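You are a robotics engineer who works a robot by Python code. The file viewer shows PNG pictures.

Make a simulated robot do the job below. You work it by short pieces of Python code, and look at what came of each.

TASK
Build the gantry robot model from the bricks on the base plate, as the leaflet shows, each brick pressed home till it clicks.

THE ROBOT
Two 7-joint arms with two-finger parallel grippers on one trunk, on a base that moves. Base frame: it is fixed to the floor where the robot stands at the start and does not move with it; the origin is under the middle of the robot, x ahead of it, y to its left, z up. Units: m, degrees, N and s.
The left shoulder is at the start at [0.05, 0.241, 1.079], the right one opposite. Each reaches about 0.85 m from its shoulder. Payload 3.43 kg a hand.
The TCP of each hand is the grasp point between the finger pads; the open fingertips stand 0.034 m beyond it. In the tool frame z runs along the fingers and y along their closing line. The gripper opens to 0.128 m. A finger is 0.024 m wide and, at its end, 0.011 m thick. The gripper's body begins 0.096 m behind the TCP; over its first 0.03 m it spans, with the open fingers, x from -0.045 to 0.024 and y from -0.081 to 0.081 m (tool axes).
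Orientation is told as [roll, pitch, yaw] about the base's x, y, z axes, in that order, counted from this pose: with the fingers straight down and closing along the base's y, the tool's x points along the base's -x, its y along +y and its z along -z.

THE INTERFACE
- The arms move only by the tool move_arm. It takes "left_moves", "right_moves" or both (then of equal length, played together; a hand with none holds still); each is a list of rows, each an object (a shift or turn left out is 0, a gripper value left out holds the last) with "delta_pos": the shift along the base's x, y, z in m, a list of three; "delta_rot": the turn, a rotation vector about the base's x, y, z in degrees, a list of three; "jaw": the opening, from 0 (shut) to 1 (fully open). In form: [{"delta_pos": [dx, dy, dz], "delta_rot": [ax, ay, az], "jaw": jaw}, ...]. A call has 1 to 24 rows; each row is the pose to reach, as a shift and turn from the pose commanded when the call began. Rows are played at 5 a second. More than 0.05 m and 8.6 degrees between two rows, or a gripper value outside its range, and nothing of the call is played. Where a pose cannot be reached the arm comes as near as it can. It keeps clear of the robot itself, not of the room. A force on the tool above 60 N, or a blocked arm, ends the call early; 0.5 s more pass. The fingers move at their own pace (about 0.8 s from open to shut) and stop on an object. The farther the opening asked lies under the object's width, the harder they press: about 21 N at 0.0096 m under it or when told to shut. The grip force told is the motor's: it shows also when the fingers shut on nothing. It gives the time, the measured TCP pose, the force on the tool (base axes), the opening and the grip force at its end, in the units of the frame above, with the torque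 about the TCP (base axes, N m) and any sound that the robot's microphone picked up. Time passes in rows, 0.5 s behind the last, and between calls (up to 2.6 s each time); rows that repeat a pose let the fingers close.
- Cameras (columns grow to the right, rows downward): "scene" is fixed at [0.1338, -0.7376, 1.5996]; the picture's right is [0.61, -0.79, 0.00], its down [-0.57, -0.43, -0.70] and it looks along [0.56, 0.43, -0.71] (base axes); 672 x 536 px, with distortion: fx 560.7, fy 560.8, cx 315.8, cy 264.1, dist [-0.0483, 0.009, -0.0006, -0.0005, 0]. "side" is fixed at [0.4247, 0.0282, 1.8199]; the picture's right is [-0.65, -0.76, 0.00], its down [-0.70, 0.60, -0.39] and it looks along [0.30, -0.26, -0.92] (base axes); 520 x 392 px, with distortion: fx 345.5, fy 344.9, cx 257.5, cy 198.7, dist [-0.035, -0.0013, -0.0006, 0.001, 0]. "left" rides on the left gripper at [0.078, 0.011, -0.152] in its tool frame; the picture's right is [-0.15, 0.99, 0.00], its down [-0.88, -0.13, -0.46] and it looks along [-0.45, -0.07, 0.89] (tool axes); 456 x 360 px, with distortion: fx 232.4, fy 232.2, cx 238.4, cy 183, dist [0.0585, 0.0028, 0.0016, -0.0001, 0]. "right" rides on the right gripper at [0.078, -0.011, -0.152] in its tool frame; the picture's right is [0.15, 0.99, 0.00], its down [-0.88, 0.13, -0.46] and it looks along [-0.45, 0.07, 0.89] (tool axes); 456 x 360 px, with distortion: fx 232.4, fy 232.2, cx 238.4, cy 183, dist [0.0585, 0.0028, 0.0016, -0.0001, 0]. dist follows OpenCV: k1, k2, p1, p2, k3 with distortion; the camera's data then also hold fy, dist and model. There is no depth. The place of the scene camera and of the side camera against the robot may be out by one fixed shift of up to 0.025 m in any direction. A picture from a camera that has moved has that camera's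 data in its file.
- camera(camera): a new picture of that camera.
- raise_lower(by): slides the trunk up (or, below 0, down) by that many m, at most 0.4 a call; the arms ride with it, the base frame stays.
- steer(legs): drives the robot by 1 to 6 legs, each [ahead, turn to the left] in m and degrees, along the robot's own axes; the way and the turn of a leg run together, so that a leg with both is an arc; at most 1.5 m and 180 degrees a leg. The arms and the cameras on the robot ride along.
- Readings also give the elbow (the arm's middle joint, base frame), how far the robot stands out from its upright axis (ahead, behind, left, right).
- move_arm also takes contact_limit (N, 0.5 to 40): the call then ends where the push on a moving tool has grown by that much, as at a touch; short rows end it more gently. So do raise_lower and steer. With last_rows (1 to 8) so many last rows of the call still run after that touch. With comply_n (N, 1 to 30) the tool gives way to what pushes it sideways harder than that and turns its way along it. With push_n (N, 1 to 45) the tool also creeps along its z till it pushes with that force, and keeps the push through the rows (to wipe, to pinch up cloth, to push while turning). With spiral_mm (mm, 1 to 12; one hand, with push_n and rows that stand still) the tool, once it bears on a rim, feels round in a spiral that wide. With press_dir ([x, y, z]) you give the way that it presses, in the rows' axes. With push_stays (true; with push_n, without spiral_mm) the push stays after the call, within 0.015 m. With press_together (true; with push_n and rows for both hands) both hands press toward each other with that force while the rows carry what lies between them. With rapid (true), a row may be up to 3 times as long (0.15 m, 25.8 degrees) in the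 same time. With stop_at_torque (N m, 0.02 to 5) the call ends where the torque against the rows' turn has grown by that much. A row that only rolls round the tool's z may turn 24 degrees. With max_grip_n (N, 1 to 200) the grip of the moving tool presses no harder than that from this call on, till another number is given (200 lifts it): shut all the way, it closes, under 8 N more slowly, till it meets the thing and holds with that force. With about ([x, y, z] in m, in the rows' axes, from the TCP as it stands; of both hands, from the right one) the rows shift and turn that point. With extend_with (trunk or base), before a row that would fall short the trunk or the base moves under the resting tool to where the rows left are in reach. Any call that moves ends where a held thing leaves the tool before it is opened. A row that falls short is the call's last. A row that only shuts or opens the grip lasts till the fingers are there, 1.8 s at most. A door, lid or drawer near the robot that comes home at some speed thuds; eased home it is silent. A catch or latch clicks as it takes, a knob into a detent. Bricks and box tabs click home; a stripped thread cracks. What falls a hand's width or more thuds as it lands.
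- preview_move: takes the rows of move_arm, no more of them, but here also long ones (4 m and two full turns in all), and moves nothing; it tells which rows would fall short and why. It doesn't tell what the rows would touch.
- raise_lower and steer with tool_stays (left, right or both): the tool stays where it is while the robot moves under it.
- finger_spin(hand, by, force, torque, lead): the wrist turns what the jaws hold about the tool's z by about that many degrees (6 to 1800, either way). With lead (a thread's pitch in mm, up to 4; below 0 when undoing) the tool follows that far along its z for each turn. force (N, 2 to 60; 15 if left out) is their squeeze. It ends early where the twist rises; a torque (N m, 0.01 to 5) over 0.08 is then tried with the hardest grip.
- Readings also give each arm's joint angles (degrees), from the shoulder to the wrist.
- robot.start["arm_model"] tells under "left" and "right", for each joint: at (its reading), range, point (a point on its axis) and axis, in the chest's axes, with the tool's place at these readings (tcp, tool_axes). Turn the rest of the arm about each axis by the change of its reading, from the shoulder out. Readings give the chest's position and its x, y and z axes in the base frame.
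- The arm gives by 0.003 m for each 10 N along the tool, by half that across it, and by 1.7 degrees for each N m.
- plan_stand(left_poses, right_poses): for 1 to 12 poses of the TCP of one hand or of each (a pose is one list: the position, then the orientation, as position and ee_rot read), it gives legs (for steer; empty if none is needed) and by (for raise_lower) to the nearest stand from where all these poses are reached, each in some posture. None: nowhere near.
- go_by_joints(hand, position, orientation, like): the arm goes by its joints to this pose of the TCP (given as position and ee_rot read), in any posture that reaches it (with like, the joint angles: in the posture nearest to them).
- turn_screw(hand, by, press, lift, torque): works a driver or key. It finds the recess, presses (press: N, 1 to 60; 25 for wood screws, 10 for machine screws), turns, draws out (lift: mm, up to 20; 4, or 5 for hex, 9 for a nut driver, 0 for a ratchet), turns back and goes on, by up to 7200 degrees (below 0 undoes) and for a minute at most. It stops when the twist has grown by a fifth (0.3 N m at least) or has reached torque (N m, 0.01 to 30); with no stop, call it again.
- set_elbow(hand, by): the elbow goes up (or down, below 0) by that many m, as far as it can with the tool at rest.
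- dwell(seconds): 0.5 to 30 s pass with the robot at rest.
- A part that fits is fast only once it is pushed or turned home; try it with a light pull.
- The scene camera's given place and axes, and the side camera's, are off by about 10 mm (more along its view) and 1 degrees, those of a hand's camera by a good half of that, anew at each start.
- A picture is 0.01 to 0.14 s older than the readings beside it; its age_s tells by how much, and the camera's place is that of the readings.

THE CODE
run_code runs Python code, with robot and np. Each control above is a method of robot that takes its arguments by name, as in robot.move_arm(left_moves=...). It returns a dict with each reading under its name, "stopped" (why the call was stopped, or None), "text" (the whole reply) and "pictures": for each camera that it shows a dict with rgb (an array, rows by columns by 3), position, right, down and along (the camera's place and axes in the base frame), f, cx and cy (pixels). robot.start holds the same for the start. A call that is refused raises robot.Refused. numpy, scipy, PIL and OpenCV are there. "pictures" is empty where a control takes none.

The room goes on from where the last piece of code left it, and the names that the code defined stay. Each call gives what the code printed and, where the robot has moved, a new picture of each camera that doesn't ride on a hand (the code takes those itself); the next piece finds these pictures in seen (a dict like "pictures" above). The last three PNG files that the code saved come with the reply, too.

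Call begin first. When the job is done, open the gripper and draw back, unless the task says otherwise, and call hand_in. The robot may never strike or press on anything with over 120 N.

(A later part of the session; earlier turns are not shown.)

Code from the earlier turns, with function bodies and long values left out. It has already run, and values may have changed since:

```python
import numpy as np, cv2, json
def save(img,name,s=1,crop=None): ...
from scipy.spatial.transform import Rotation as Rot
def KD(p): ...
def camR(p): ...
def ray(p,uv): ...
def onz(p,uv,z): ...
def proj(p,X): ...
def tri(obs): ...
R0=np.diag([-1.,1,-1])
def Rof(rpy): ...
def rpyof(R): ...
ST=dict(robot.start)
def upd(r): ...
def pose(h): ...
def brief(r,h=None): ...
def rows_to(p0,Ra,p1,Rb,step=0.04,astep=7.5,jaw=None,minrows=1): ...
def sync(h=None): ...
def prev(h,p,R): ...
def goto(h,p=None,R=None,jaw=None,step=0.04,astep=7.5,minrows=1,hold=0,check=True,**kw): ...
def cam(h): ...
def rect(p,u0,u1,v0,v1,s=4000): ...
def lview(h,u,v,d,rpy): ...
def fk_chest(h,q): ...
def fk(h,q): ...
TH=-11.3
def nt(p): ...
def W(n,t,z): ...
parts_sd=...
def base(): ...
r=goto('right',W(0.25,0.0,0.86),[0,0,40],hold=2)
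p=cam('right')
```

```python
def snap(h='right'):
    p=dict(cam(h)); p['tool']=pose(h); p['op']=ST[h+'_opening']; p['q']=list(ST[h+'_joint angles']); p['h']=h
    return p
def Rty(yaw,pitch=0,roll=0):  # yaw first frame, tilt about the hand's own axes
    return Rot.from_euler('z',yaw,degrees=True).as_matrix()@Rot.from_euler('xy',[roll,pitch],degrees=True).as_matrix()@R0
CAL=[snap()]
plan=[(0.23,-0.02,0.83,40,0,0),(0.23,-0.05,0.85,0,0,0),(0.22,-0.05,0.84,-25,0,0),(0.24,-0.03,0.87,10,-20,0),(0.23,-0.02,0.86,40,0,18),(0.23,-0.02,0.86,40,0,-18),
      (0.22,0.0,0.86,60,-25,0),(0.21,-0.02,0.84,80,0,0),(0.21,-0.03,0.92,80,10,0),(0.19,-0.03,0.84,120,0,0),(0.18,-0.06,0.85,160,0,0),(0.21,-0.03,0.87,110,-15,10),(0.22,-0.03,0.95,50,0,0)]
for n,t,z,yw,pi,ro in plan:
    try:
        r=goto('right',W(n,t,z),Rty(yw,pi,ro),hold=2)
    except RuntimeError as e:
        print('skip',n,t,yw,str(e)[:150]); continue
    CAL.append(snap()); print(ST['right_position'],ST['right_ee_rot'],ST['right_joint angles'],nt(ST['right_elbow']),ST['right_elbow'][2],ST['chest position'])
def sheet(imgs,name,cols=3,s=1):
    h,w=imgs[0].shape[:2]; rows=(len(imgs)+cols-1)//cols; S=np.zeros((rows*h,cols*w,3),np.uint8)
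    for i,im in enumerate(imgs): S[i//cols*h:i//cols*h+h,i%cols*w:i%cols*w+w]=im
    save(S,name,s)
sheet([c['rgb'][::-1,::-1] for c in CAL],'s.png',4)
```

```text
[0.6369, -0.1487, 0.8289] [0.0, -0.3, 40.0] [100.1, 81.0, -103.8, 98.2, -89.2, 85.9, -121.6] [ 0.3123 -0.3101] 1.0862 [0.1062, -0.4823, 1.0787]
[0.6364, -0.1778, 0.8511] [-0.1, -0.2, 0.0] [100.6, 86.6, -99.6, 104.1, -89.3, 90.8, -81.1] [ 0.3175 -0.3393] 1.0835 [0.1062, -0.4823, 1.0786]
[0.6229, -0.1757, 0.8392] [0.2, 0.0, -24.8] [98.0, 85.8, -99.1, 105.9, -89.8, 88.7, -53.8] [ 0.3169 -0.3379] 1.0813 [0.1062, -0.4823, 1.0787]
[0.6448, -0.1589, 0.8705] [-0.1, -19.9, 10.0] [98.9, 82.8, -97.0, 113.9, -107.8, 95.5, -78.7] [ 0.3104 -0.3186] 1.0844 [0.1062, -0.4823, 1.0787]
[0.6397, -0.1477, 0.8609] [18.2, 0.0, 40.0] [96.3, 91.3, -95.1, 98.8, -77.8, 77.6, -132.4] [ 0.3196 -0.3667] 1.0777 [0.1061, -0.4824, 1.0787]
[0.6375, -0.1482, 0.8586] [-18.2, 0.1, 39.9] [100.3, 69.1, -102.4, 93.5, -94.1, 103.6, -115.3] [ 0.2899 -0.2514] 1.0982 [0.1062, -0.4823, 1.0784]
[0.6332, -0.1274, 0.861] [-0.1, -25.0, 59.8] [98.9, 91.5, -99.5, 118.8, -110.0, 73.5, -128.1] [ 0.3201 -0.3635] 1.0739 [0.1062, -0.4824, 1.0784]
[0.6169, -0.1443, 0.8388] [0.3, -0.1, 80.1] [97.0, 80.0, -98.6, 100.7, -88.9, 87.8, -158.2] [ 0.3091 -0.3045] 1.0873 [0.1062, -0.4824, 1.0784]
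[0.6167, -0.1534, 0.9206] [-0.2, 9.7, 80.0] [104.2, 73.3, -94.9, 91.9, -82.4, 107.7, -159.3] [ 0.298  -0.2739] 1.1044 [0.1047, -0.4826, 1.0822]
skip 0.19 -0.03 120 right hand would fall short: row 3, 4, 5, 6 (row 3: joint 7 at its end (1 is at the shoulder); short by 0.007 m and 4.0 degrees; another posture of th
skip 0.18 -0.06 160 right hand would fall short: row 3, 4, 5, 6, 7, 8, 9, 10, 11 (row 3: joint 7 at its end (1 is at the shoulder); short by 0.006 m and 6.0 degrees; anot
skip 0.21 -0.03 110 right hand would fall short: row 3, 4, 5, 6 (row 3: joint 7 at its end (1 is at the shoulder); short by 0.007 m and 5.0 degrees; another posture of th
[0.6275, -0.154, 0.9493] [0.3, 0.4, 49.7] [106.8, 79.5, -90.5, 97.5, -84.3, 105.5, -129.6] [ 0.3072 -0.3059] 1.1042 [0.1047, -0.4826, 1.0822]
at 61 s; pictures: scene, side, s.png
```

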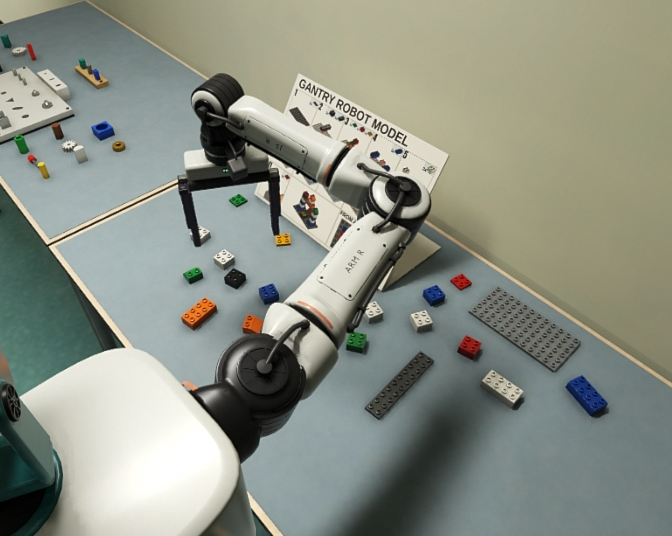

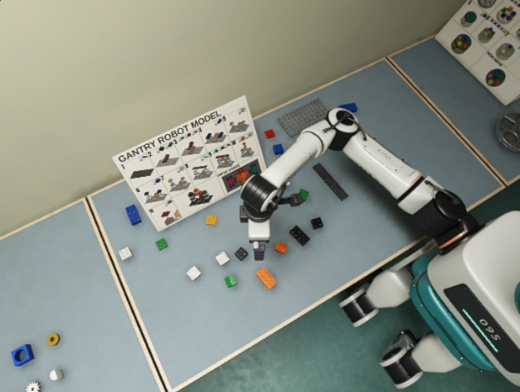

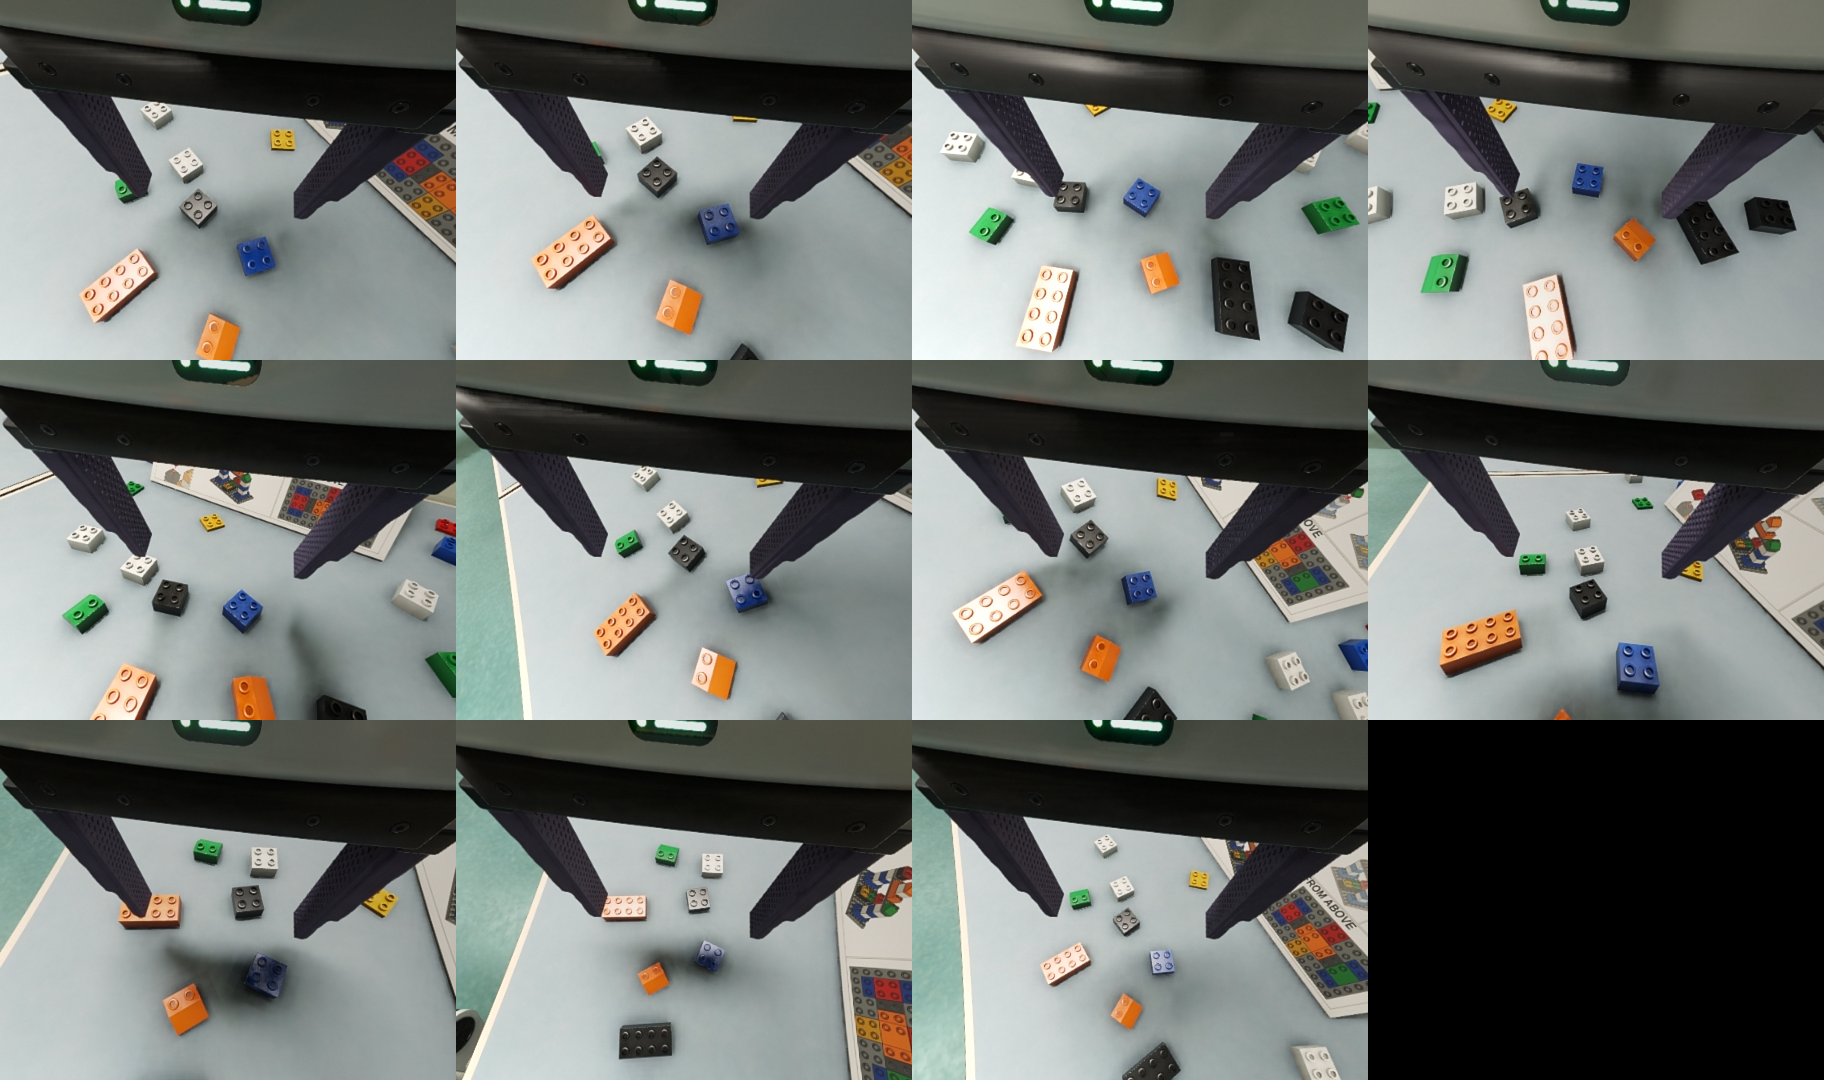

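```python
from scipy.optimize import least_squares
from scipy.ndimage import map_coordinates, gaussian_filter
PIT=0.016; HB=0.0192; HP=0.0064; GAP=0.0002; SR=0.0048; SH=0.0036; ZT=0.73
def mk(nx,ny,h,slope=False,ds=0.002):
    a=nx*PIT/2-GAP; b=ny*PIT/2-GAP
    if slope:
        prof=[(-a,0),(a,0),(a,0.0036),(0,h),(-a,h)]
    else: prof=[(-a,0),(a,0),(a,h),(-a,h)]
    m=len(prof); N=[]
    for i in range(m):
        d=np.subtract(prof[(i+1)%m],prof[i]); n=np.array([d[1],0,-d[0]]); N.append(n/np.linalg.norm(n))
    E=[]
    for i in range(m):
        x,z=prof[i]; x2,z2=prof[(i+1)%m]
        E.append(((x,-b,z),(x,b,z),N[i-1],N[i],'bot' if z==0 else 'top'))
        for s in(-1,1):
            E.append(((x,s*b,z),(x2,s*b,z2),N[i],np.array([0,s,0.]),'bot' if z==0 and z2==0 else('ver' if x==x2 else 'top')))
    X=[];T=[];A=[];B=[];K=[]
    for p,q,na,nb,k in E:
        p=np.array(p);q=np.array(q);L=np.linalg.norm(q-p); n=int((L-0.003)/ds)+1
        if L<0.005: continue
        for s in np.linspace(0.002,L-0.002,n):
            X.append(p+(q-p)*s/L);T.append((q-p)/L);A.append(na);B.append(nb);K.append(k)
    studs=[((i-(nx-1)/2)*PIT,(j-(ny-1)/2)*PIT) for i in range(nx) for j in range(ny) if not(slope and i==nx-1)]
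    return dict(X=np.array(X),T=np.array(T),A=np.array(A),B=np.array(B),K=np.array(K),studs=np.array(studs),half=np.array([a,b]),h=h,nx=nx,ny=ny,slope=slope,E=E)
M={'22':mk(2,2,HB),'24':mk(4,2,HB),'p22':mk(2,2,HP),'s22':mk(2,2,HB,True),'beam':mk(10,2,HP),'base':mk(12,6,HP)}
KIND={'blue24L':'24','blue24R':'24','orange24':'24','black24':'24','white24':'24','greenP':'p22','yellowP':'p22','redP':'p22','greenS':'s22','orangeS':'s22','beam':'beam','base':'base'}
for k in parts_sd: KIND.setdefault(k,'22')
def Rz(d): return Rot.from_euler('z',d,degrees=True).as_matrix()
CORR={'right':np.zeros(6),'left':np.zeros(6)}
def fixcam(p,c=None):
    if 'h' not in p: return p
    c=CORR[p['h']] if c is None else c
    Rc=camR(p); R2=Rc@Rot.from_rotvec(c[3:]).as_matrix(); q=dict(p)
    q['position']=np.array(p['position'])+Rc@c[:3]; q['right'],q['down'],q['along']=R2.T
    return q
def prep(p):
    if 'sm' not in p:
        im=p['rgb'].astype(np.float32); p['sm']=gaussian_filter(im,(0.5,0.5,0))
    return p['sm']
def samp(im,uv):
    sh=uv.shape[:-1]; u=uv.reshape(-1,2).astype(np.float32); n=len(u); w=1024; pad=(-n)%w
    u=np.r_[u,np.zeros((pad,2),np.float32)].reshape(-1,w,2)
    o=cv2.remap(im,u[...,0],u[...,1],cv2.INTER_CUBIC,borderMode=cv2.BORDER_REPLICATE)
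    return o.reshape(-1,*im.shape[2:])[:n].reshape(*sh,*im.shape[2:])
def hitbox(C,X,t,R,lo,hi,eps=0.0015):
    o=(C-t)@R; d=(X-C)@R; L=np.linalg.norm(d,axis=1); d=np.where(abs(d)<1e-12,1e-12,d)
    t1=(lo-o)/d; t2=(hi-o)/d; tn=np.minimum(t1,t2).max(1); tf=np.maximum(t1,t2).min(1)
    return (tn<tf)&(tf>0)&(tn<1-eps/L)
def handocc(p,X,mg=0.002):
    if 'tool' not in p: return np.zeros(len(X),bool)
    t,R=p['tool']; C=np.array(p['position']); o=p['op']/2
    oc=hitbox(C,X,t,R,np.array([-0.05,-0.088,-0.13]),np.array([0.027,0.088,-0.092]))
    for s in(-1,1):
        for th,w,z1 in((0.012,0.012,0.034),(0.024,0.014,0.008)):
            y=sorted([s*(o-mg*0.5),s*(o+th+mg)])
            oc|=hitbox(C,X,t,R,np.array([-w-mg,y[0],-0.1]),np.array([w+mg,y[1],z1+mg]),eps=-0.003)
    return oc
def visible(p,m,t,R,occ=(),kinds=('top','ver'),hand=True):
    X=m['X']@R.T+t; C=np.array(p['position']); v=C-X; v/=np.linalg.norm(v,axis=1,keepdims=True)
    a=((m['A']@R.T)*v).sum(1); b=((m['B']@R.T)*v).sum(1)
    ok=((a>0.02)|(b>0.02))&np.isin(m['K'],kinds)
    # an inner edge next to a very thin face is unreliable
    thin=((a>0)&(a<0.16)&(b>a))|((b>0)&(b<0.16)&(a>b)); ok&=~thin
    uv=proj(p,X); H,Wd=p['rgb'].shape[:2]
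    ok&=(uv[:,0]>4)&(uv[:,0]<Wd-5)&(uv[:,1]>4)&(uv[:,1]<H-5)&((X-C)@np.array(p['along'])>0.05)
    if hand: ok&=~handocc(p,X)
    for mo,to,Ro in occ:
        ok&=~hitbox(C,X,to,Ro,np.r_[-mo['half']-0.0007,0.0002],np.r_[mo['half']+0.0007,mo['h']+0.001],eps=0.004)
    top=m['K']=='top'
    for s in m['studs'] if len(m['studs'])<=20 else []:
        ok&=~hitbox(C,X,t,R,np.r_[s-SR,m['h']+0.0003],np.r_[s+SR,m['h']+SH+0.0006],eps=0.0005)
    return ok
def normals(p,X,T):
    uv=proj(p,X); d=proj(p,X+T*0.001)-uv; d/=np.linalg.norm(d,axis=1,keepdims=True)+1e-12
    return uv,d,np.c_[-d[:,1],d[:,0]]
def findedges(p,X,T,rng=2.5):
    im=prep(p); uv,d,n=normals(p,X,T); s=np.arange(-rng-0.5,rng+0.51,0.25)
    pts=uv[:,None,None]+n[:,None,None]*s[None,:,None,None]+d[:,None,None]*np.array([-0.8,0,0.8])[None,None,:,None]
    v=samp(im,pts).mean(2); g=np.linalg.norm(v[:,4:]-v[:,:-4],axis=2); s2=s[2:-2]
    w=g*np.exp(-0.5*(s2/rng)**2); loc=np.zeros_like(g,bool); loc[:,1:-1]=(g[:,1:-1]>=g[:,:-2])&(g[:,1:-1]>=g[:,2:])
    w=np.where(loc,w,0); i=w.argmax(1); k=np.arange(len(X)); ok=w[k,i]>0; i=np.clip(i,1,len(s2)-2)
    a,b,c=g[k,i-1],g[k,i],g[k,i+1]; off=s2[i]+0.25*np.clip(0.5*(a-c)/(a-2*b+c-1e-9),-1,1)
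    wt=np.clip((b-3)/20,0,1)*ok
    return uv+n*off[:,None],n,wt
def coarse(ps,m,t,yaws,rng=0.015,st=0.0015,occ=()):
    best=(-1,); g=np.arange(-rng,rng+1e-9,st); D=np.array([(a,b,0) for a in g for b in g])
    for yw in yaws:
        R=Rz(yw); sc_=np.zeros(len(D)); cnt=0
        for p in ps:
            ok=visible(p,m,t,R,occ,('top','ver','bot'))
            if ok.sum()<5: continue
            X=(m['X']@R.T+t)[ok][::2]; T=(m['T']@R.T)[ok][::2]; uv,d,n=normals(p,X,T)
            J=np.stack([(proj(p,X+e*0.001)-uv)/0.001 for e in np.eye(3)],-1)
            U=uv[None]+np.einsum('nij,dj->dni',J,D); im=prep(p)
            gr=np.linalg.norm(samp(im,U+n*1.0)-samp(im,U-n*1.0),axis=2)
            sc_+=np.sqrt(np.minimum(gr,80)).sum(1); cnt+=len(X)
        if cnt:
            i=sc_.argmax()
            if sc_[i]/cnt>best[0]: best=(sc_[i]/cnt,t+D[i],yw)
    return best
def draw(p,items,s=4,crop=None,studs=True,flip=True,margin=25):
    im=cv2.resize(p['rgb'],None,fx=s,fy=s,interpolation=cv2.INTER_CUBIC); al=[]
    for m,t,R in items:
        ok=visible(p,m,t,R,(),('top','ver','bot'),hand=False); U=proj(p,m['X']@R.T+t); al.append(U)
        for u in U[ok]: cv2.circle(im,tuple(np.round((u+0.5)*s-0.5).astype(int).tolist()),1 if s>3 else 0,(255,0,255),-1)
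        if studs:
            for u in proj(p,np.c_[m['studs'],np.full(len(m['studs']),m['h']+SH)]@R.T+t): cv2.circle(im,tuple(np.round((u+0.5)*s-0.5).astype(int).tolist()),1,(0,255,255),-1)
    if crop=='auto':
        al=np.vstack(al); crop=(*np.maximum(al.min(0)-margin,0).astype(int),*(al.max(0)+margin).astype(int))
    if crop is not None: im=im[crop[1]*s:crop[3]*s,crop[0]*s:crop[2]*s]
    return im[::-1,::-1].copy() if flip and 'h' in p else im
PP={}
p=CAL[0]
for k,uv in {'blueA':(768,768),'blackA':(595,620),'whiteC':(557,488),'orange24':(350,852),'orangeS':(655,1020),'yellowP':(848,418),'whiteB':(468,335),'greenS':(385,565)}.items():
    u=(455-uv[0]/3,359-uv[1]/3); m=M[KIND[k]]; t=onz(p,u,ZT+m['h'])[0]; t[2]=ZT
    yaws=np.arange(0,360 if m['slope'] else(90 if m['nx']==m['ny'] else 180),5)
    b=coarse([CAL[0]] if k not in('greenS','orangeS') else [CAL[2]],m,t,yaws,rng=0.012); PP[k]=(b[1],b[2]); print(k,b)
sheet([draw(c,[(M[KIND[k]],t,Rz(y)) for k,(t,y) in PP.items()],s=2) for c in (CAL[0],CAL[2],CAL[7],CAL[8])],'s.png',2)
```

```text
blueA (np.float64(6.556736090244391), array([ 0.6669, -0.1881,  0.73  ]), np.int64(65))
blackA (np.float64(7.9324113561752), array([ 0.6545, -0.1044,  0.73  ]), np.int64(5))
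whiteC (np.float64(8.032833667511635), array([ 0.6821, -0.0485,  0.73  ]), np.int64(85))
orange24 (np.float64(7.702305753466109), array([ 0.5414, -0.1126,  0.73  ]), np.int64(0))
orangeS (np.float64(8.178093804253471), array([ 0.5857, -0.2196,  0.73  ]), np.int64(295))
yellowP (np.float64(8.650338816088299), array([ 0.8113, -0.1024,  0.73  ]), np.int64(45))
whiteB (np.float64(8.02430050872093), array([0.703 , 0.0502, 0.73  ]), np.int64(5))
greenS (np.float64(7.594648815336681), array([ 0.6074, -0.0277,  0.73  ]), np.int64(255))
at 61 s; pictures: s.png
```

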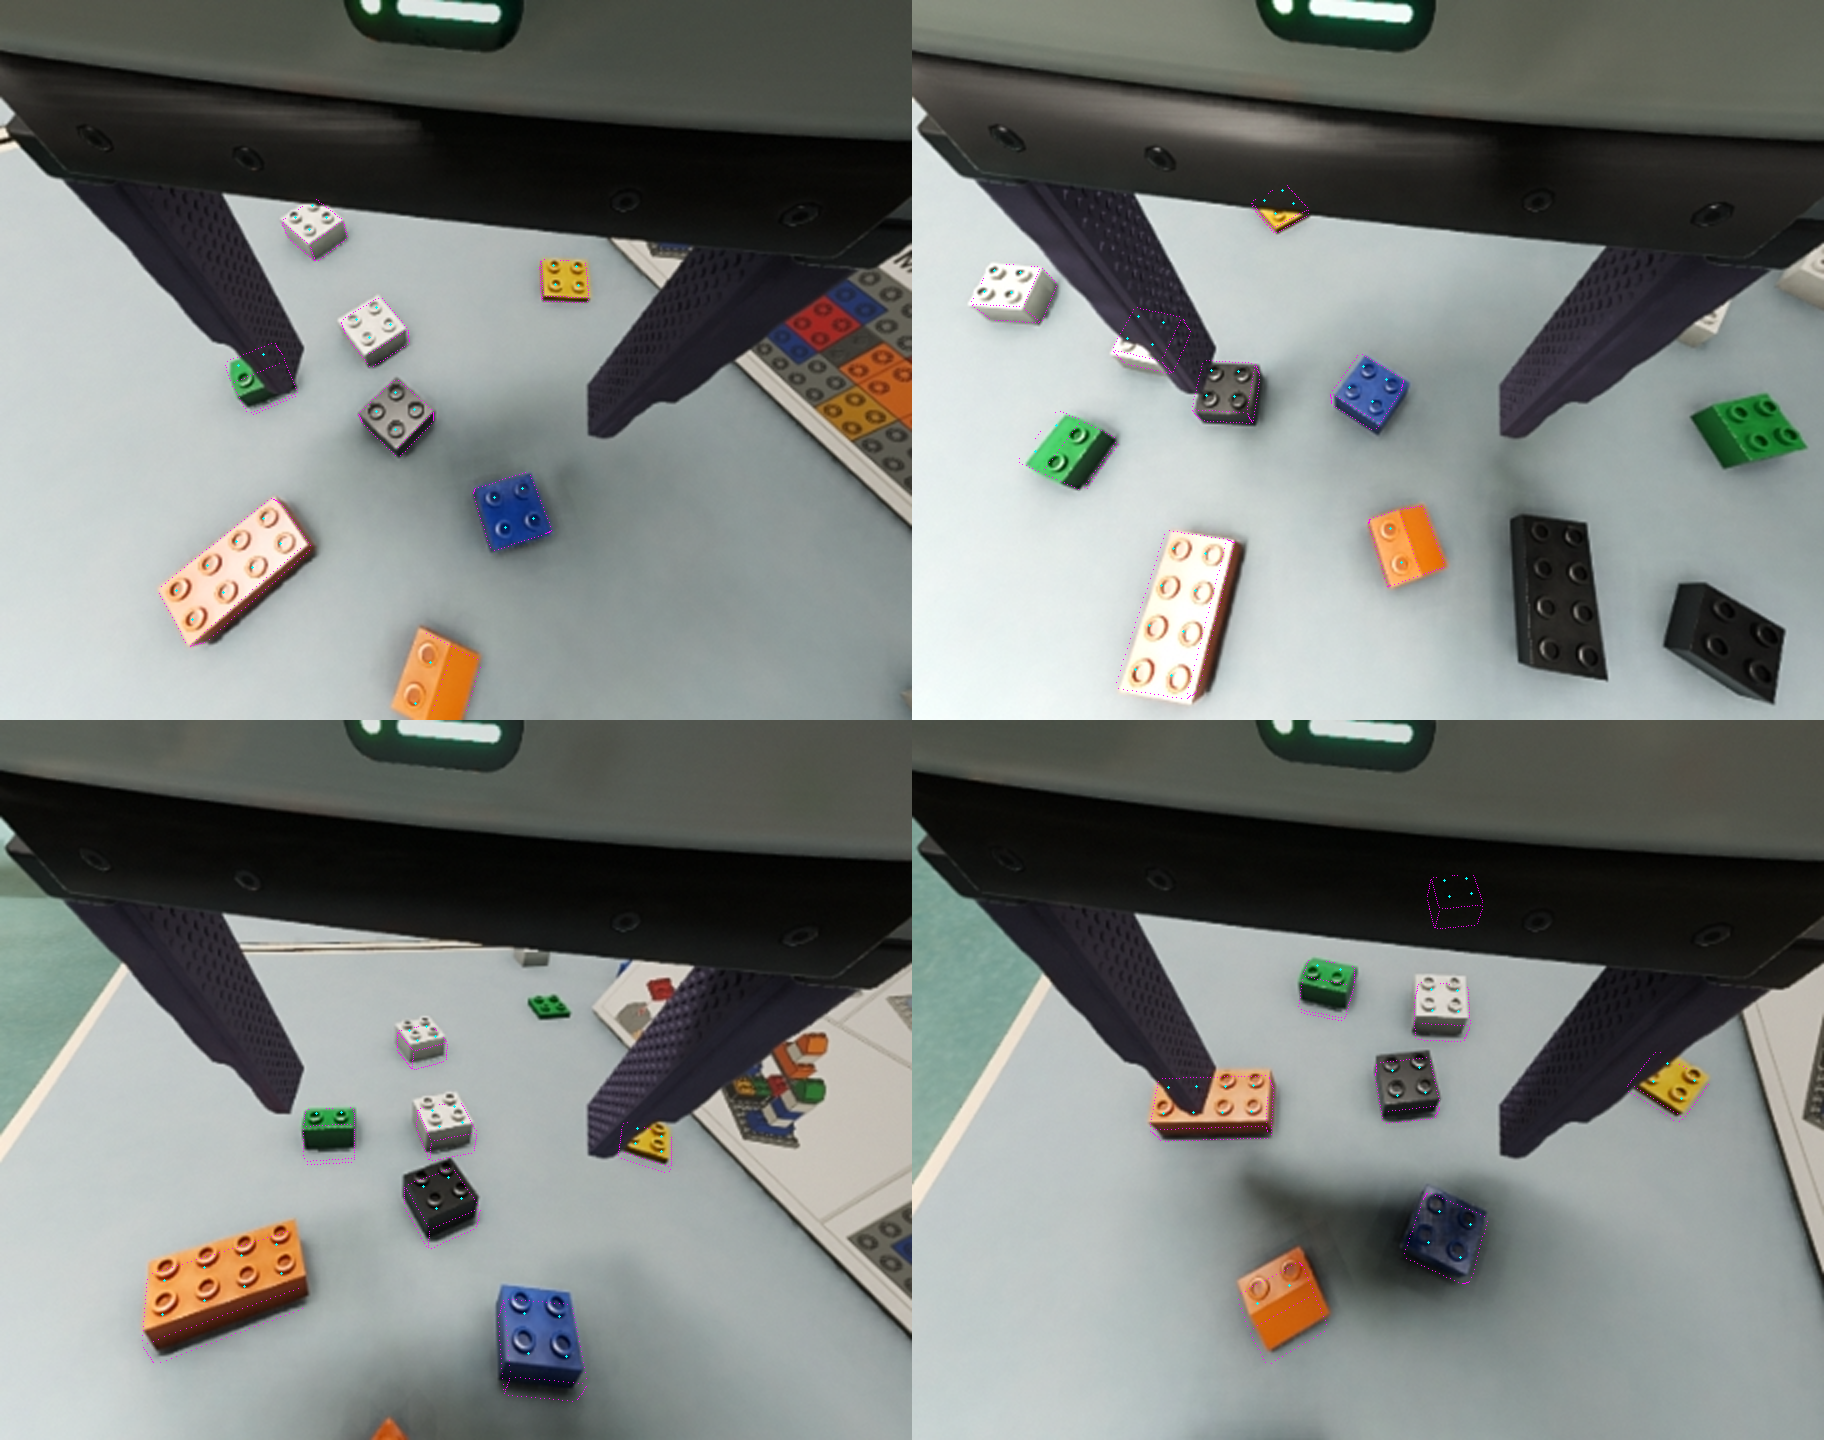

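```python
def meas(p,m,t,R,occ=(),rng=2.0,kinds=('top','ver')):
    ok=visible(p,m,t,R,occ,kinds)
    if ok.sum()<6: return None
    Xl=m['X'][ok]; e,n,w=findedges(p,Xl@R.T+t,m['T'][ok]@R.T,rng)
    return Xl,e,n,w
def fitxy(ps,m,t,yw,occ=(),rngs=(2.5,1.5,1.2),freez=False,kinds=('top','ver')):
    x=np.r_[t,yw].astype(float)
    for rg in rngs:
        ms=[(p,meas(p,m,x[:3],Rz(x[3]),occ,rg,kinds)) for p in ps]; ms=[a for a in ms if a[1] is not None]
        if not ms: return None
        def f(d):
            tt=x[:3]+np.array([d[0],d[1],d[3] if freez else 0])/1000; R=Rz(x[3]+d[2])
            return np.r_[np.concatenate([((proj(p,Xl@R.T+tt)-e)*n).sum(1)*w for p,(Xl,e,n,w) in ms]),d*0.05]
        s=least_squares(f,np.zeros(4),loss='cauchy',f_scale=0.5); d=s.x
        x[:3]+=np.array([d[0],d[1],d[3] if freez else 0])/1000; x[3]+=d[2]
    res=s.fun[:-4]; ws=np.concatenate([a[1][3] for a in ms])
    return x[:3],x[3],float(np.median(abs(res[ws>0.5]))) if (ws>0.5).any() else 9,int(((abs(res)<0.7)&(ws>0.5)).sum()),len(res)
keys=list(PP)
obs=[]
for i,p in enumerate(CAL):
    for k in keys:
        m=M[KIND[k]]; t,yw=PP[k]
        ok=visible(p,m,t,Rz(yw)); full=visible(p,m,t,Rz(yw),hand=False)
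        if ok.sum()<0.9*full.sum() or ok.sum()<50: continue
        b=coarse([p],m,t,[yw],rng=0.009,st=0.001); f=fitxy([p],m,b[1],yw)
        if f is None: continue
        obs.append((i,k,meas(p,m,f[0],Rz(f[1]),rng=1.2)))
print(len(obs))
def solveBA(obs,x0,views,pv=False):
    def f(x):
        c=np.r_[x[:3]/1000,np.radians(x[3:6])]; z=x[6]/1000; out=[]
        cs=[fixcam(p,c+(np.r_[x[o0+6*i:o0+6*i+3]/1000,np.radians(x[o0+6*i+3:o0+6*i+6])] if pv else 0)) for i,p in enumerate(views)]
        for i,k,(Xl,e,n,w) in obs:
            j=7+3*keys.index(k); t=np.r_[x[j:j+2]/1000,z]
            out.append(((proj(cs[i],Xl@Rz(x[j+2]).T+t)-e)*n).sum(1)*w)
        if pv: out.append(x[o0:]*np.tile([1.5,1.5,1.5,8,8,8],len(views)))
        return np.concatenate(out)
    o0=7+3*len(keys)
    s=least_squares(f,x0,loss='soft_l1',f_scale=0.5); return s
x0=np.r_[np.zeros(6),730,np.concatenate([[PP[k][0][0]*1000,PP[k][0][1]*1000,PP[k][1]] for k in keys])]
s=solveBA(obs,x0,CAL); print(s.x[:7],np.median(abs(s.fun)))
for it in range(2):
    x=s.x; c=np.r_[x[:3]/1000,np.radians(x[3:6])]; obs=[]
    for i,p in enumerate(CAL):
        pc=fixcam(p,c)
        for j,k in enumerate(keys):
            a=meas(pc,M[KIND[k]],np.r_[x[7+3*j:9+3*j]/1000,x[6]/1000],Rz(x[9+3*j]),rng=1.5)
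            if a is not None: obs.append((i,k,a))
    s=solveBA(obs,x,CAL); print(s.x[:7],np.median(abs(s.fun)),len(obs))
x=s.x; CORR['right']=np.r_[x[:3]/1000,np.radians(x[3:6])]; ZT=x[6]/1000
for j,k in enumerate(keys): PP[k]=(np.r_[x[7+3*j:9+3*j]/1000,ZT],x[9+3*j])
s2=solveBA(obs,np.r_[x,np.zeros(6*len(CAL))],CAL,True); print(s2.x[:7],np.median(abs(s2.fun))); print(s2.x[7+3*len(keys):].reshape(-1,6))
sheet([draw(fixcam(c),[(M[KIND[k]],t,Rz(y)) for k,(t,y) in PP.items()],s=3,crop=(100,20,400,240)) for c in (CAL[0],CAL[2],CAL[7],CAL[8])],'s.png',2)
```

```text
50
[  5.8789  -1.918   -7.1597  -0.5567  -0.4961  -0.1479 739.9735] 0.3484884239722654
[  6.6169  -2.4264  -6.9729  -0.6242  -0.4845  -0.2689 739.9017] 0.32690696757094484 76
[  6.7813  -2.3151  -6.8967  -0.6076  -0.4766  -0.279  740.0459] 0.32563704494335677 76
[  5.9167  -1.1473  -6.999   -0.4089  -0.3895   0.0086 740.8529] 0.13878970504523236
[[-0.068  -0.1259 -0.5198  0.0122  0.0286  0.022 ]
 [ 0.1688 -0.762   0.606   0.0177  0.0309 -0.0308]
 [-0.3749  0.1214  0.0866 -0.0461 -0.0098  0.0574]
 [ 1.2032  0.0308  0.1948  0.0454 -0.1956 -0.13  ]
 [ 0.1792  0.0934 -0.558  -0.0734 -0.0418  0.1185]
 [ 0.1464 -0.0137 -0.0471  0.0254  0.107  -0.0886]
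 [ 0.1026 -0.0782 -0.2159  0.0141  0.0242  0.0842]
 [-0.8837  0.2986 -0.0071  0.0204 -0.0768  0.0482]
 [ 0.1603 -0.2575  1.1826  0.0327 -0.0008 -0.0506]
 [-0.0765  0.4427  0.3998 -0.0862  0.016  -0.0426]
 [-0.7408 -0.0067 -1.1094 -0.0167  0.0076  0.0029]]
at 61 s; pictures: s.png
```

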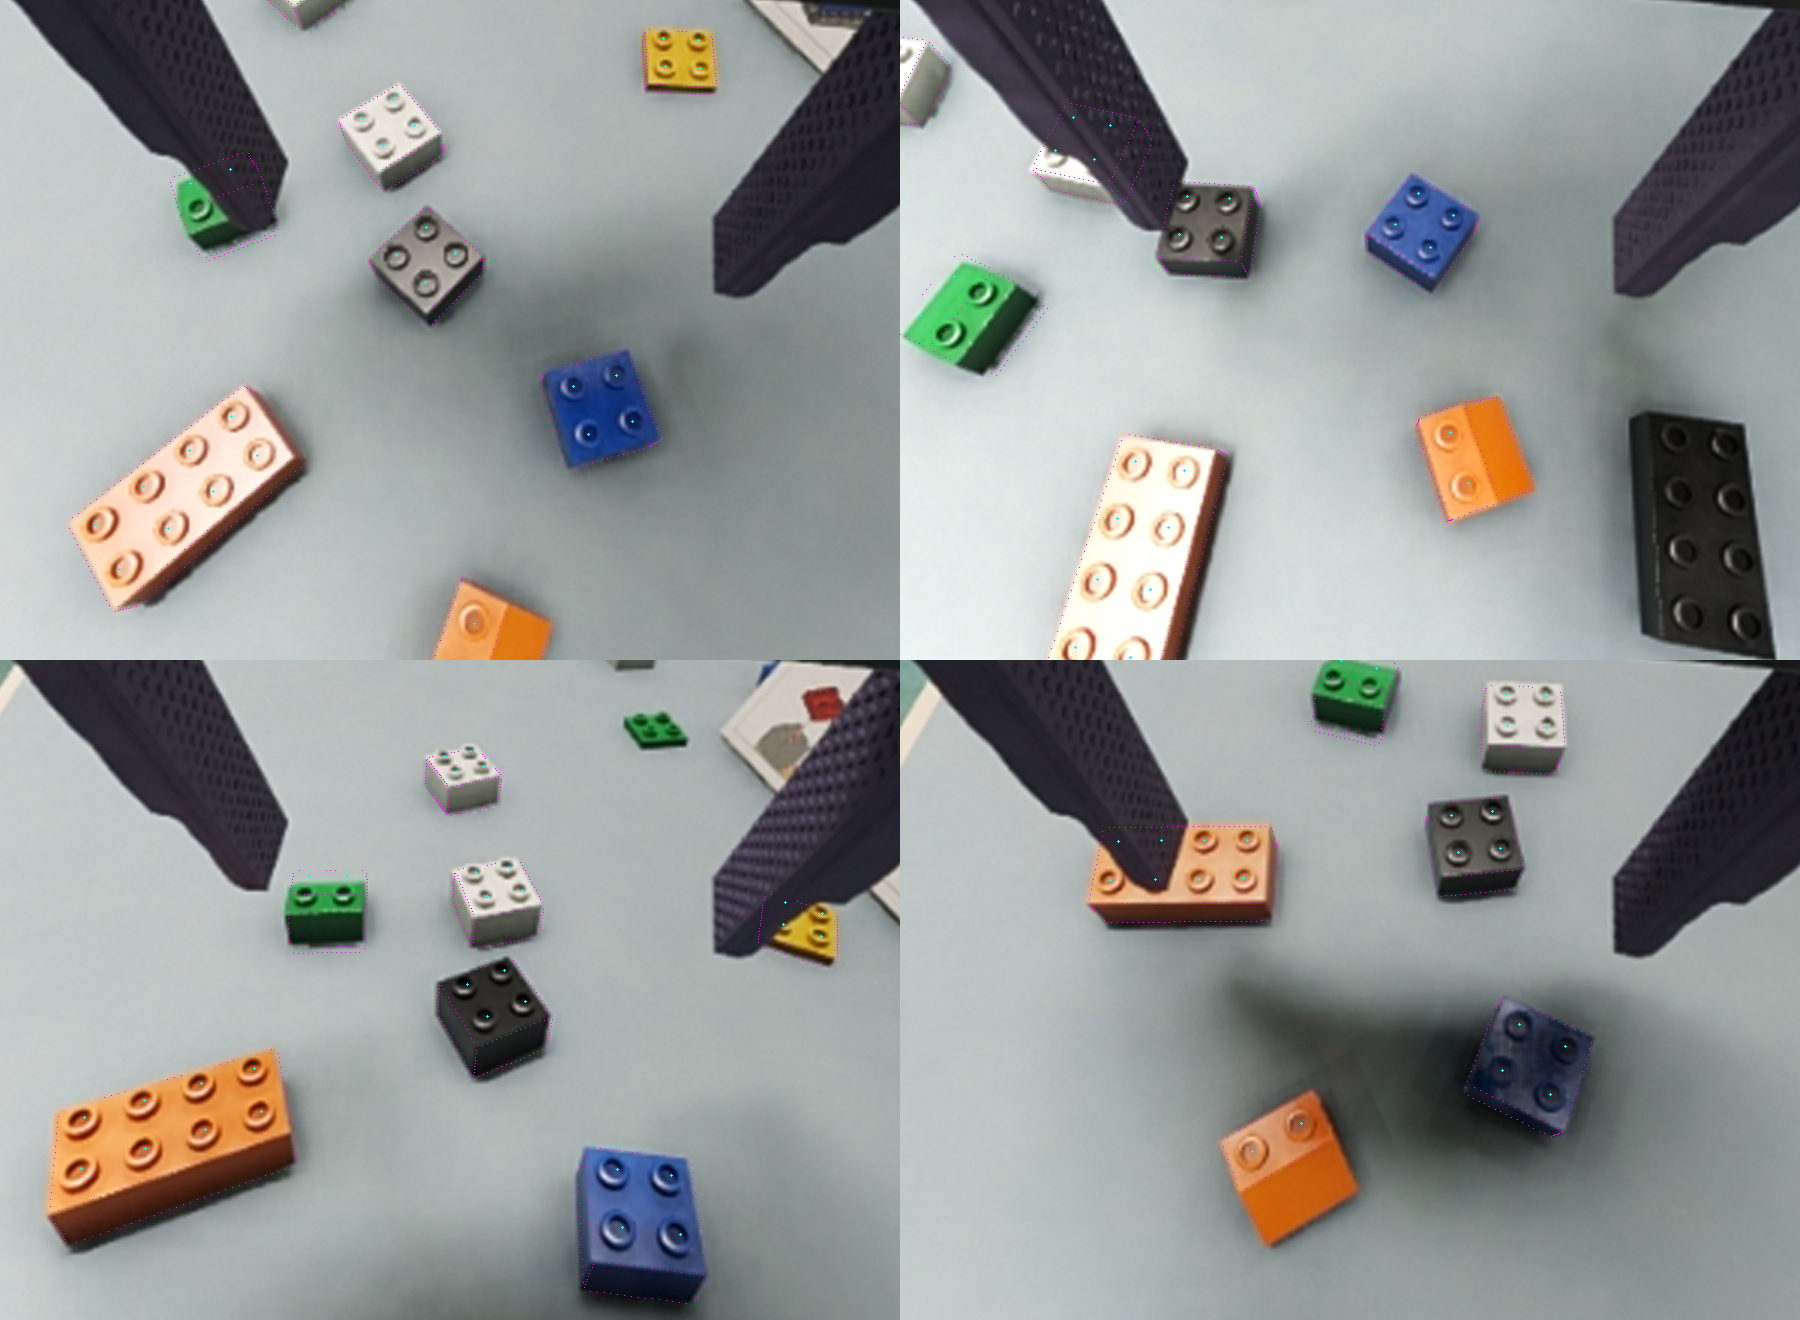

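```python
x=s2.x; CORR['right']=np.r_[x[:3]/1000,np.radians(x[3:6])]; ZT=x[6]/1000
for j,k in enumerate(keys): PP[k]=(np.r_[x[7+3*j:9+3*j]/1000,ZT],x[9+3*j])
def drawfing(p,s=6,crop=(130,110,340,250)):
    im=cv2.resize(p['rgb'],None,fx=s,fy=s,interpolation=cv2.INTER_CUBIC); t,R=p['tool']
    im=np.clip((im/255.)**0.6*255,0,255).astype(np.uint8)
    for sg in(-1,1):
        o=p['op']/2*sg
        L=[[(-.012,o,0),(-.012,o,.034),(.012,o,.034),(.012,o,0),(-.012,o,0)],[(.012,o,.034),(.012,o+sg*.011,.034),(.012,o+sg*.011,0.01)]]
        for l in L:
            U=(proj(p,np.array(l)@R.T+t)+0.5)*s-0.5; cv2.polylines(im,[np.round(U).astype(np.int32)],False,(255,255,0),1)
    return im[crop[1]*s:crop[3]*s,crop[0]*s:crop[2]*s][::-1,::-1].copy()
save(drawfing(fixcam(CAL[0])),'a.png')
r=goto('right',W(0.33,-0.12,0.83),[0,0,20],jaw=0.0,hold=3)
r=goto('right',W(0.33,-0.12,0.790),[0,0,20],hold=2); brief(r,'right')
p=snap(); save(drawfing(fixcam(p)),'b.png')
r=upd(robot.move_arm(right_moves=[dict(delta_pos=[0,0,-0.001*i]) for i in range(1,23)],contact_limit=3)); print(r['text'])
```

```text
t=63.7 stop=None 
 right: p=[0.7154, -0.2658, 0.791] rpy=[-0.2, -0.2, 20.0] F=[-0.6, 0.6, -0.7] T=[0.01, -0.01, -0.05] op=0.0 g=16.2 q=[93.3, 101.3, -101.1, 101.0, -92.4, 82.5, -118.7] el=[0.6499, -0.5559, 1.0664]
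clock: 67.6
left_position: [-0.0577, -0.0053, 0.9808]
left_ee_rot: [0.3, 0.1, 81.6]
left_ft_force: [-0.2, -0.8, -0.3]
left_wrist_torque: [0.0, 0.01, -0.02]
left_opening: 0.1279
left_grasp_force: 0.0
left_joint angles: [110.6, 47.6, -91.0, 100.1, -73.7, 101.7, -125.7]
left_elbow: [-0.3073, -0.1568, 1.1512]
right_position: [0.7159, -0.2662, 0.7754]
right_ee_rot: [-0.2, -0.2, 20.0]
right_ft_force: [0.1, 0.4, 0.8]
right_wrist_torque: [-0.02, -0.02, 0.01]
right_opening: 0.0
right_grasp_force: 16.7
right_joint angles: [91.8, 100.8, -102.5, 100.3, -92.6, 79.5, -118.8]
right_elbow: [0.6504, -0.5528, 1.068]
right joints allow a turn about the tool's z of: [290.0, -50.0]
trunk travel left (down, up): [-0.245, 0.156]
robot x, y, heading: [0.1088, -0.4802, 81.3]
stands out: [0.495, 0.28, 0.519, 0.623]
chest position: [0.1045, -0.483, 1.0732]
chest axes: [[0.151, 0.9885, 0.0], [-0.9885, 0.151, 0.0], [0.0, 0.0, 1.0]]
stopped in row 17 (right hand): the force on the tool changed by as much as was asked; the commanded pose now lies on the row's line, as far along as the tool got
at 68 s; pictures: scene, side, a.png, b.png
```

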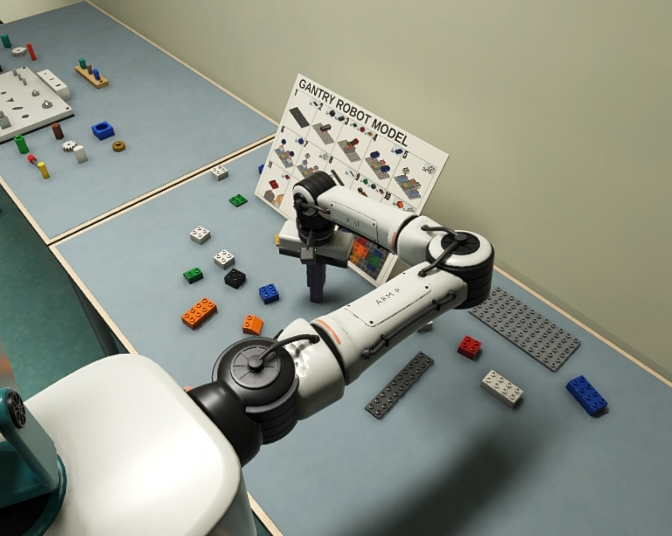

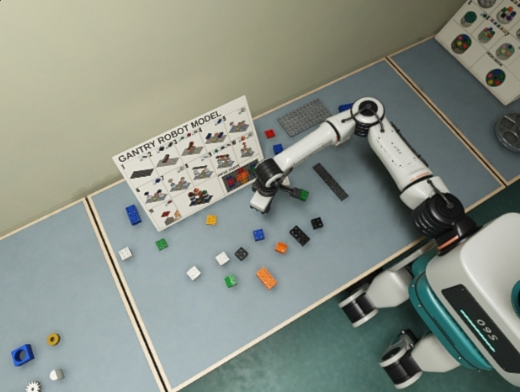

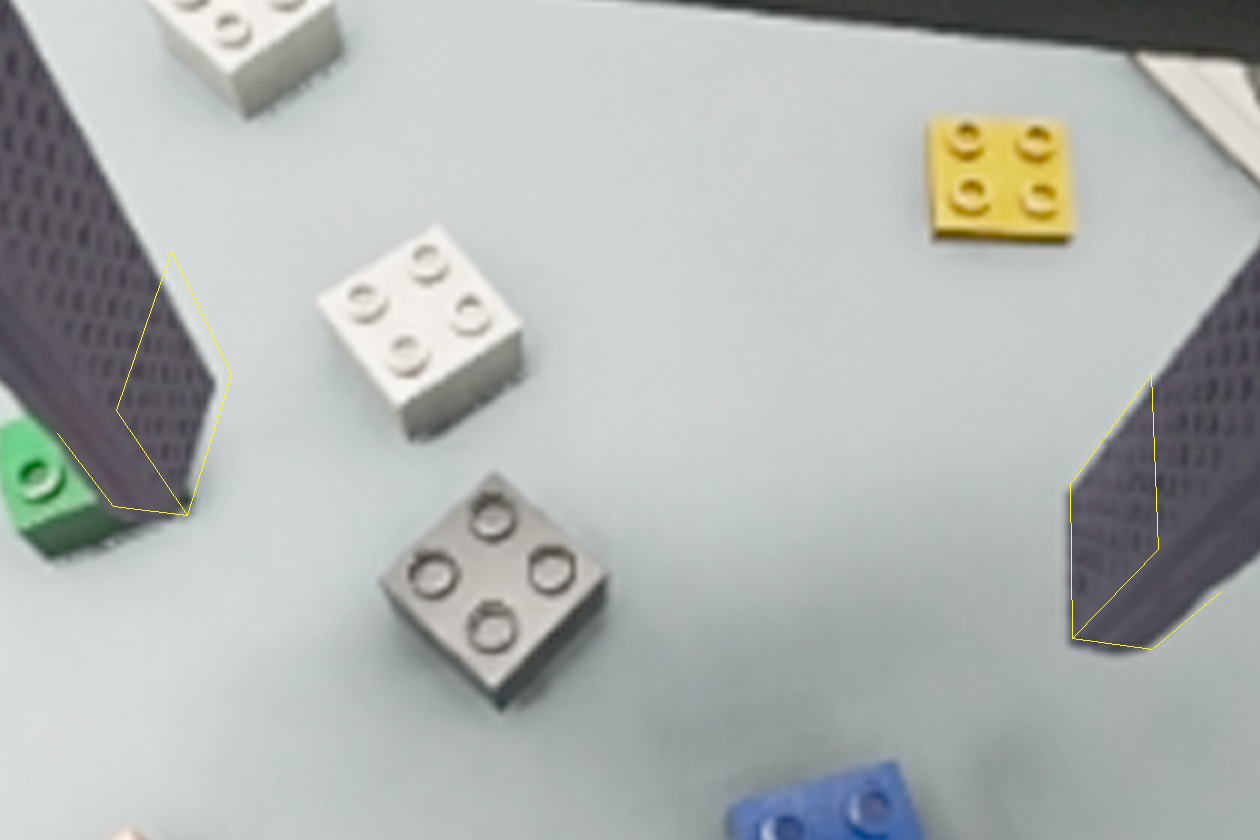

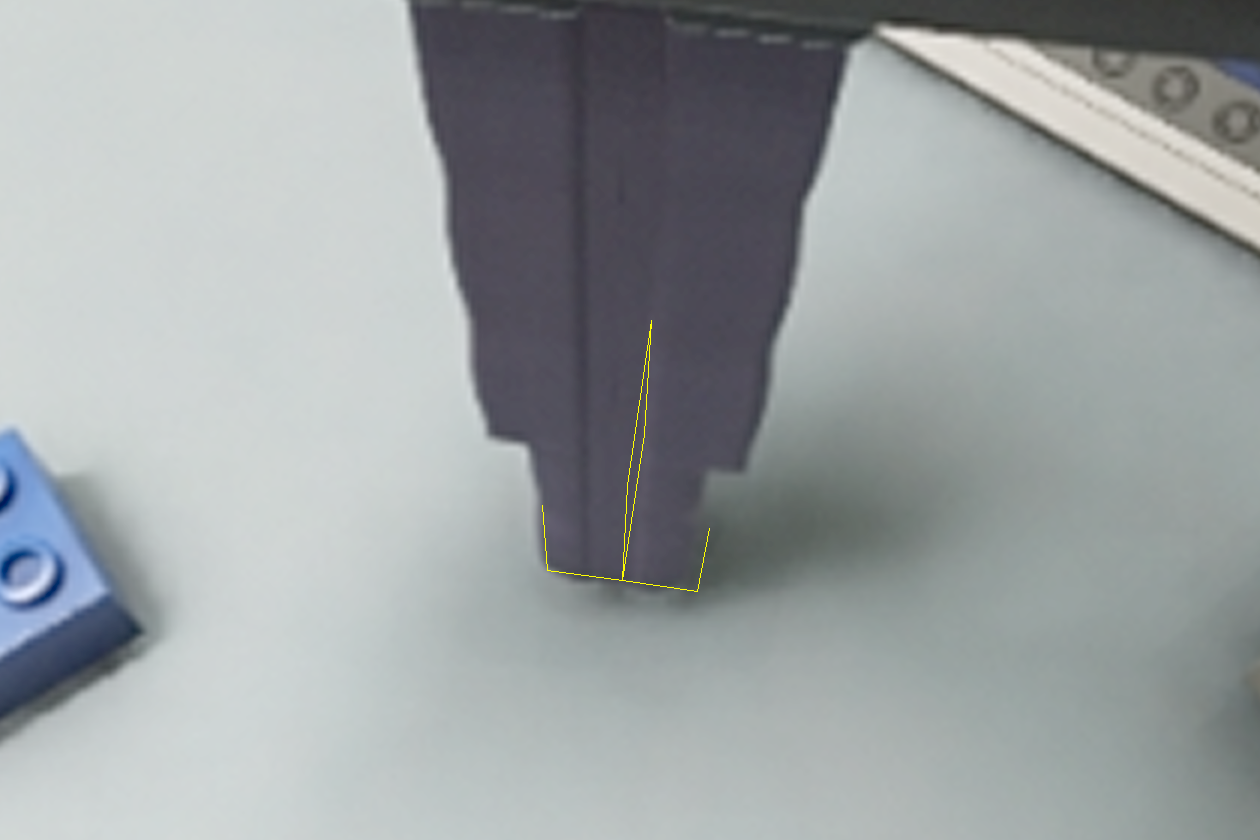

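```python
ZT=0.7412
r=goto('right',W(0.33,-0.14,0.86),[0,0,10]); r=goto('right',jaw=1.0,minrows=3)
SV=[]
for n,t,z,yw,pi in[(0.42,-0.36,0.87,-11,0),(0.52,-0.42,0.86,-11,0),(0.58,-0.44,0.85,-11,-12),(0.52,-0.55,0.86,-11,0)]:
    try: r=goto('right',W(n,t,z),Rty(yw,pi),hold=2)
    except RuntimeError as e: print(e); continue
    SV.append(snap()); print(nt(ST['right_position']),ST['right_ee_rot'],ST['right_joint angles'],nt(ST['right_elbow']),ST['right_elbow'][2],ST['chest position'])
sheet([c['rgb'][::-1,::-1] for c in SV],'s.png',2,2)
```

```text
[ 0.4204 -0.3625] [0.3, -0.1, -11.0] [91.0, 138.9, -83.8, 103.1, -89.1, 96.6, -123.6] [ 0.2403 -0.5998] 1.0682 [0.1052, -0.4823, 1.0691]
[ 0.5173 -0.4197] [0.0, -0.2, -10.7] [88.5, 132.7, -85.0, 75.1, -90.1, 93.9, -145.4] [ 0.2636 -0.5753] 1.0737 [0.1048, -0.4813, 1.0682]
[ 0.5824 -0.4391] [0.0, -11.9, -11.2] [88.2, 131.8, -86.4, 69.1, -95.7, 82.3, -149.9] [ 0.2637 -0.5742] 1.0703 [0.1047, -0.4822, 1.06]
[ 0.5199 -0.5482] [-0.1, 0.0, -11.1] [85.3, 142.1, -84.9, 65.8, -87.6, 93.6, -163.8] [ 0.2245 -0.6129] 1.0766 [0.1056, -0.483, 1.0559]
at 81 s; pictures: scene, side, s.png
```

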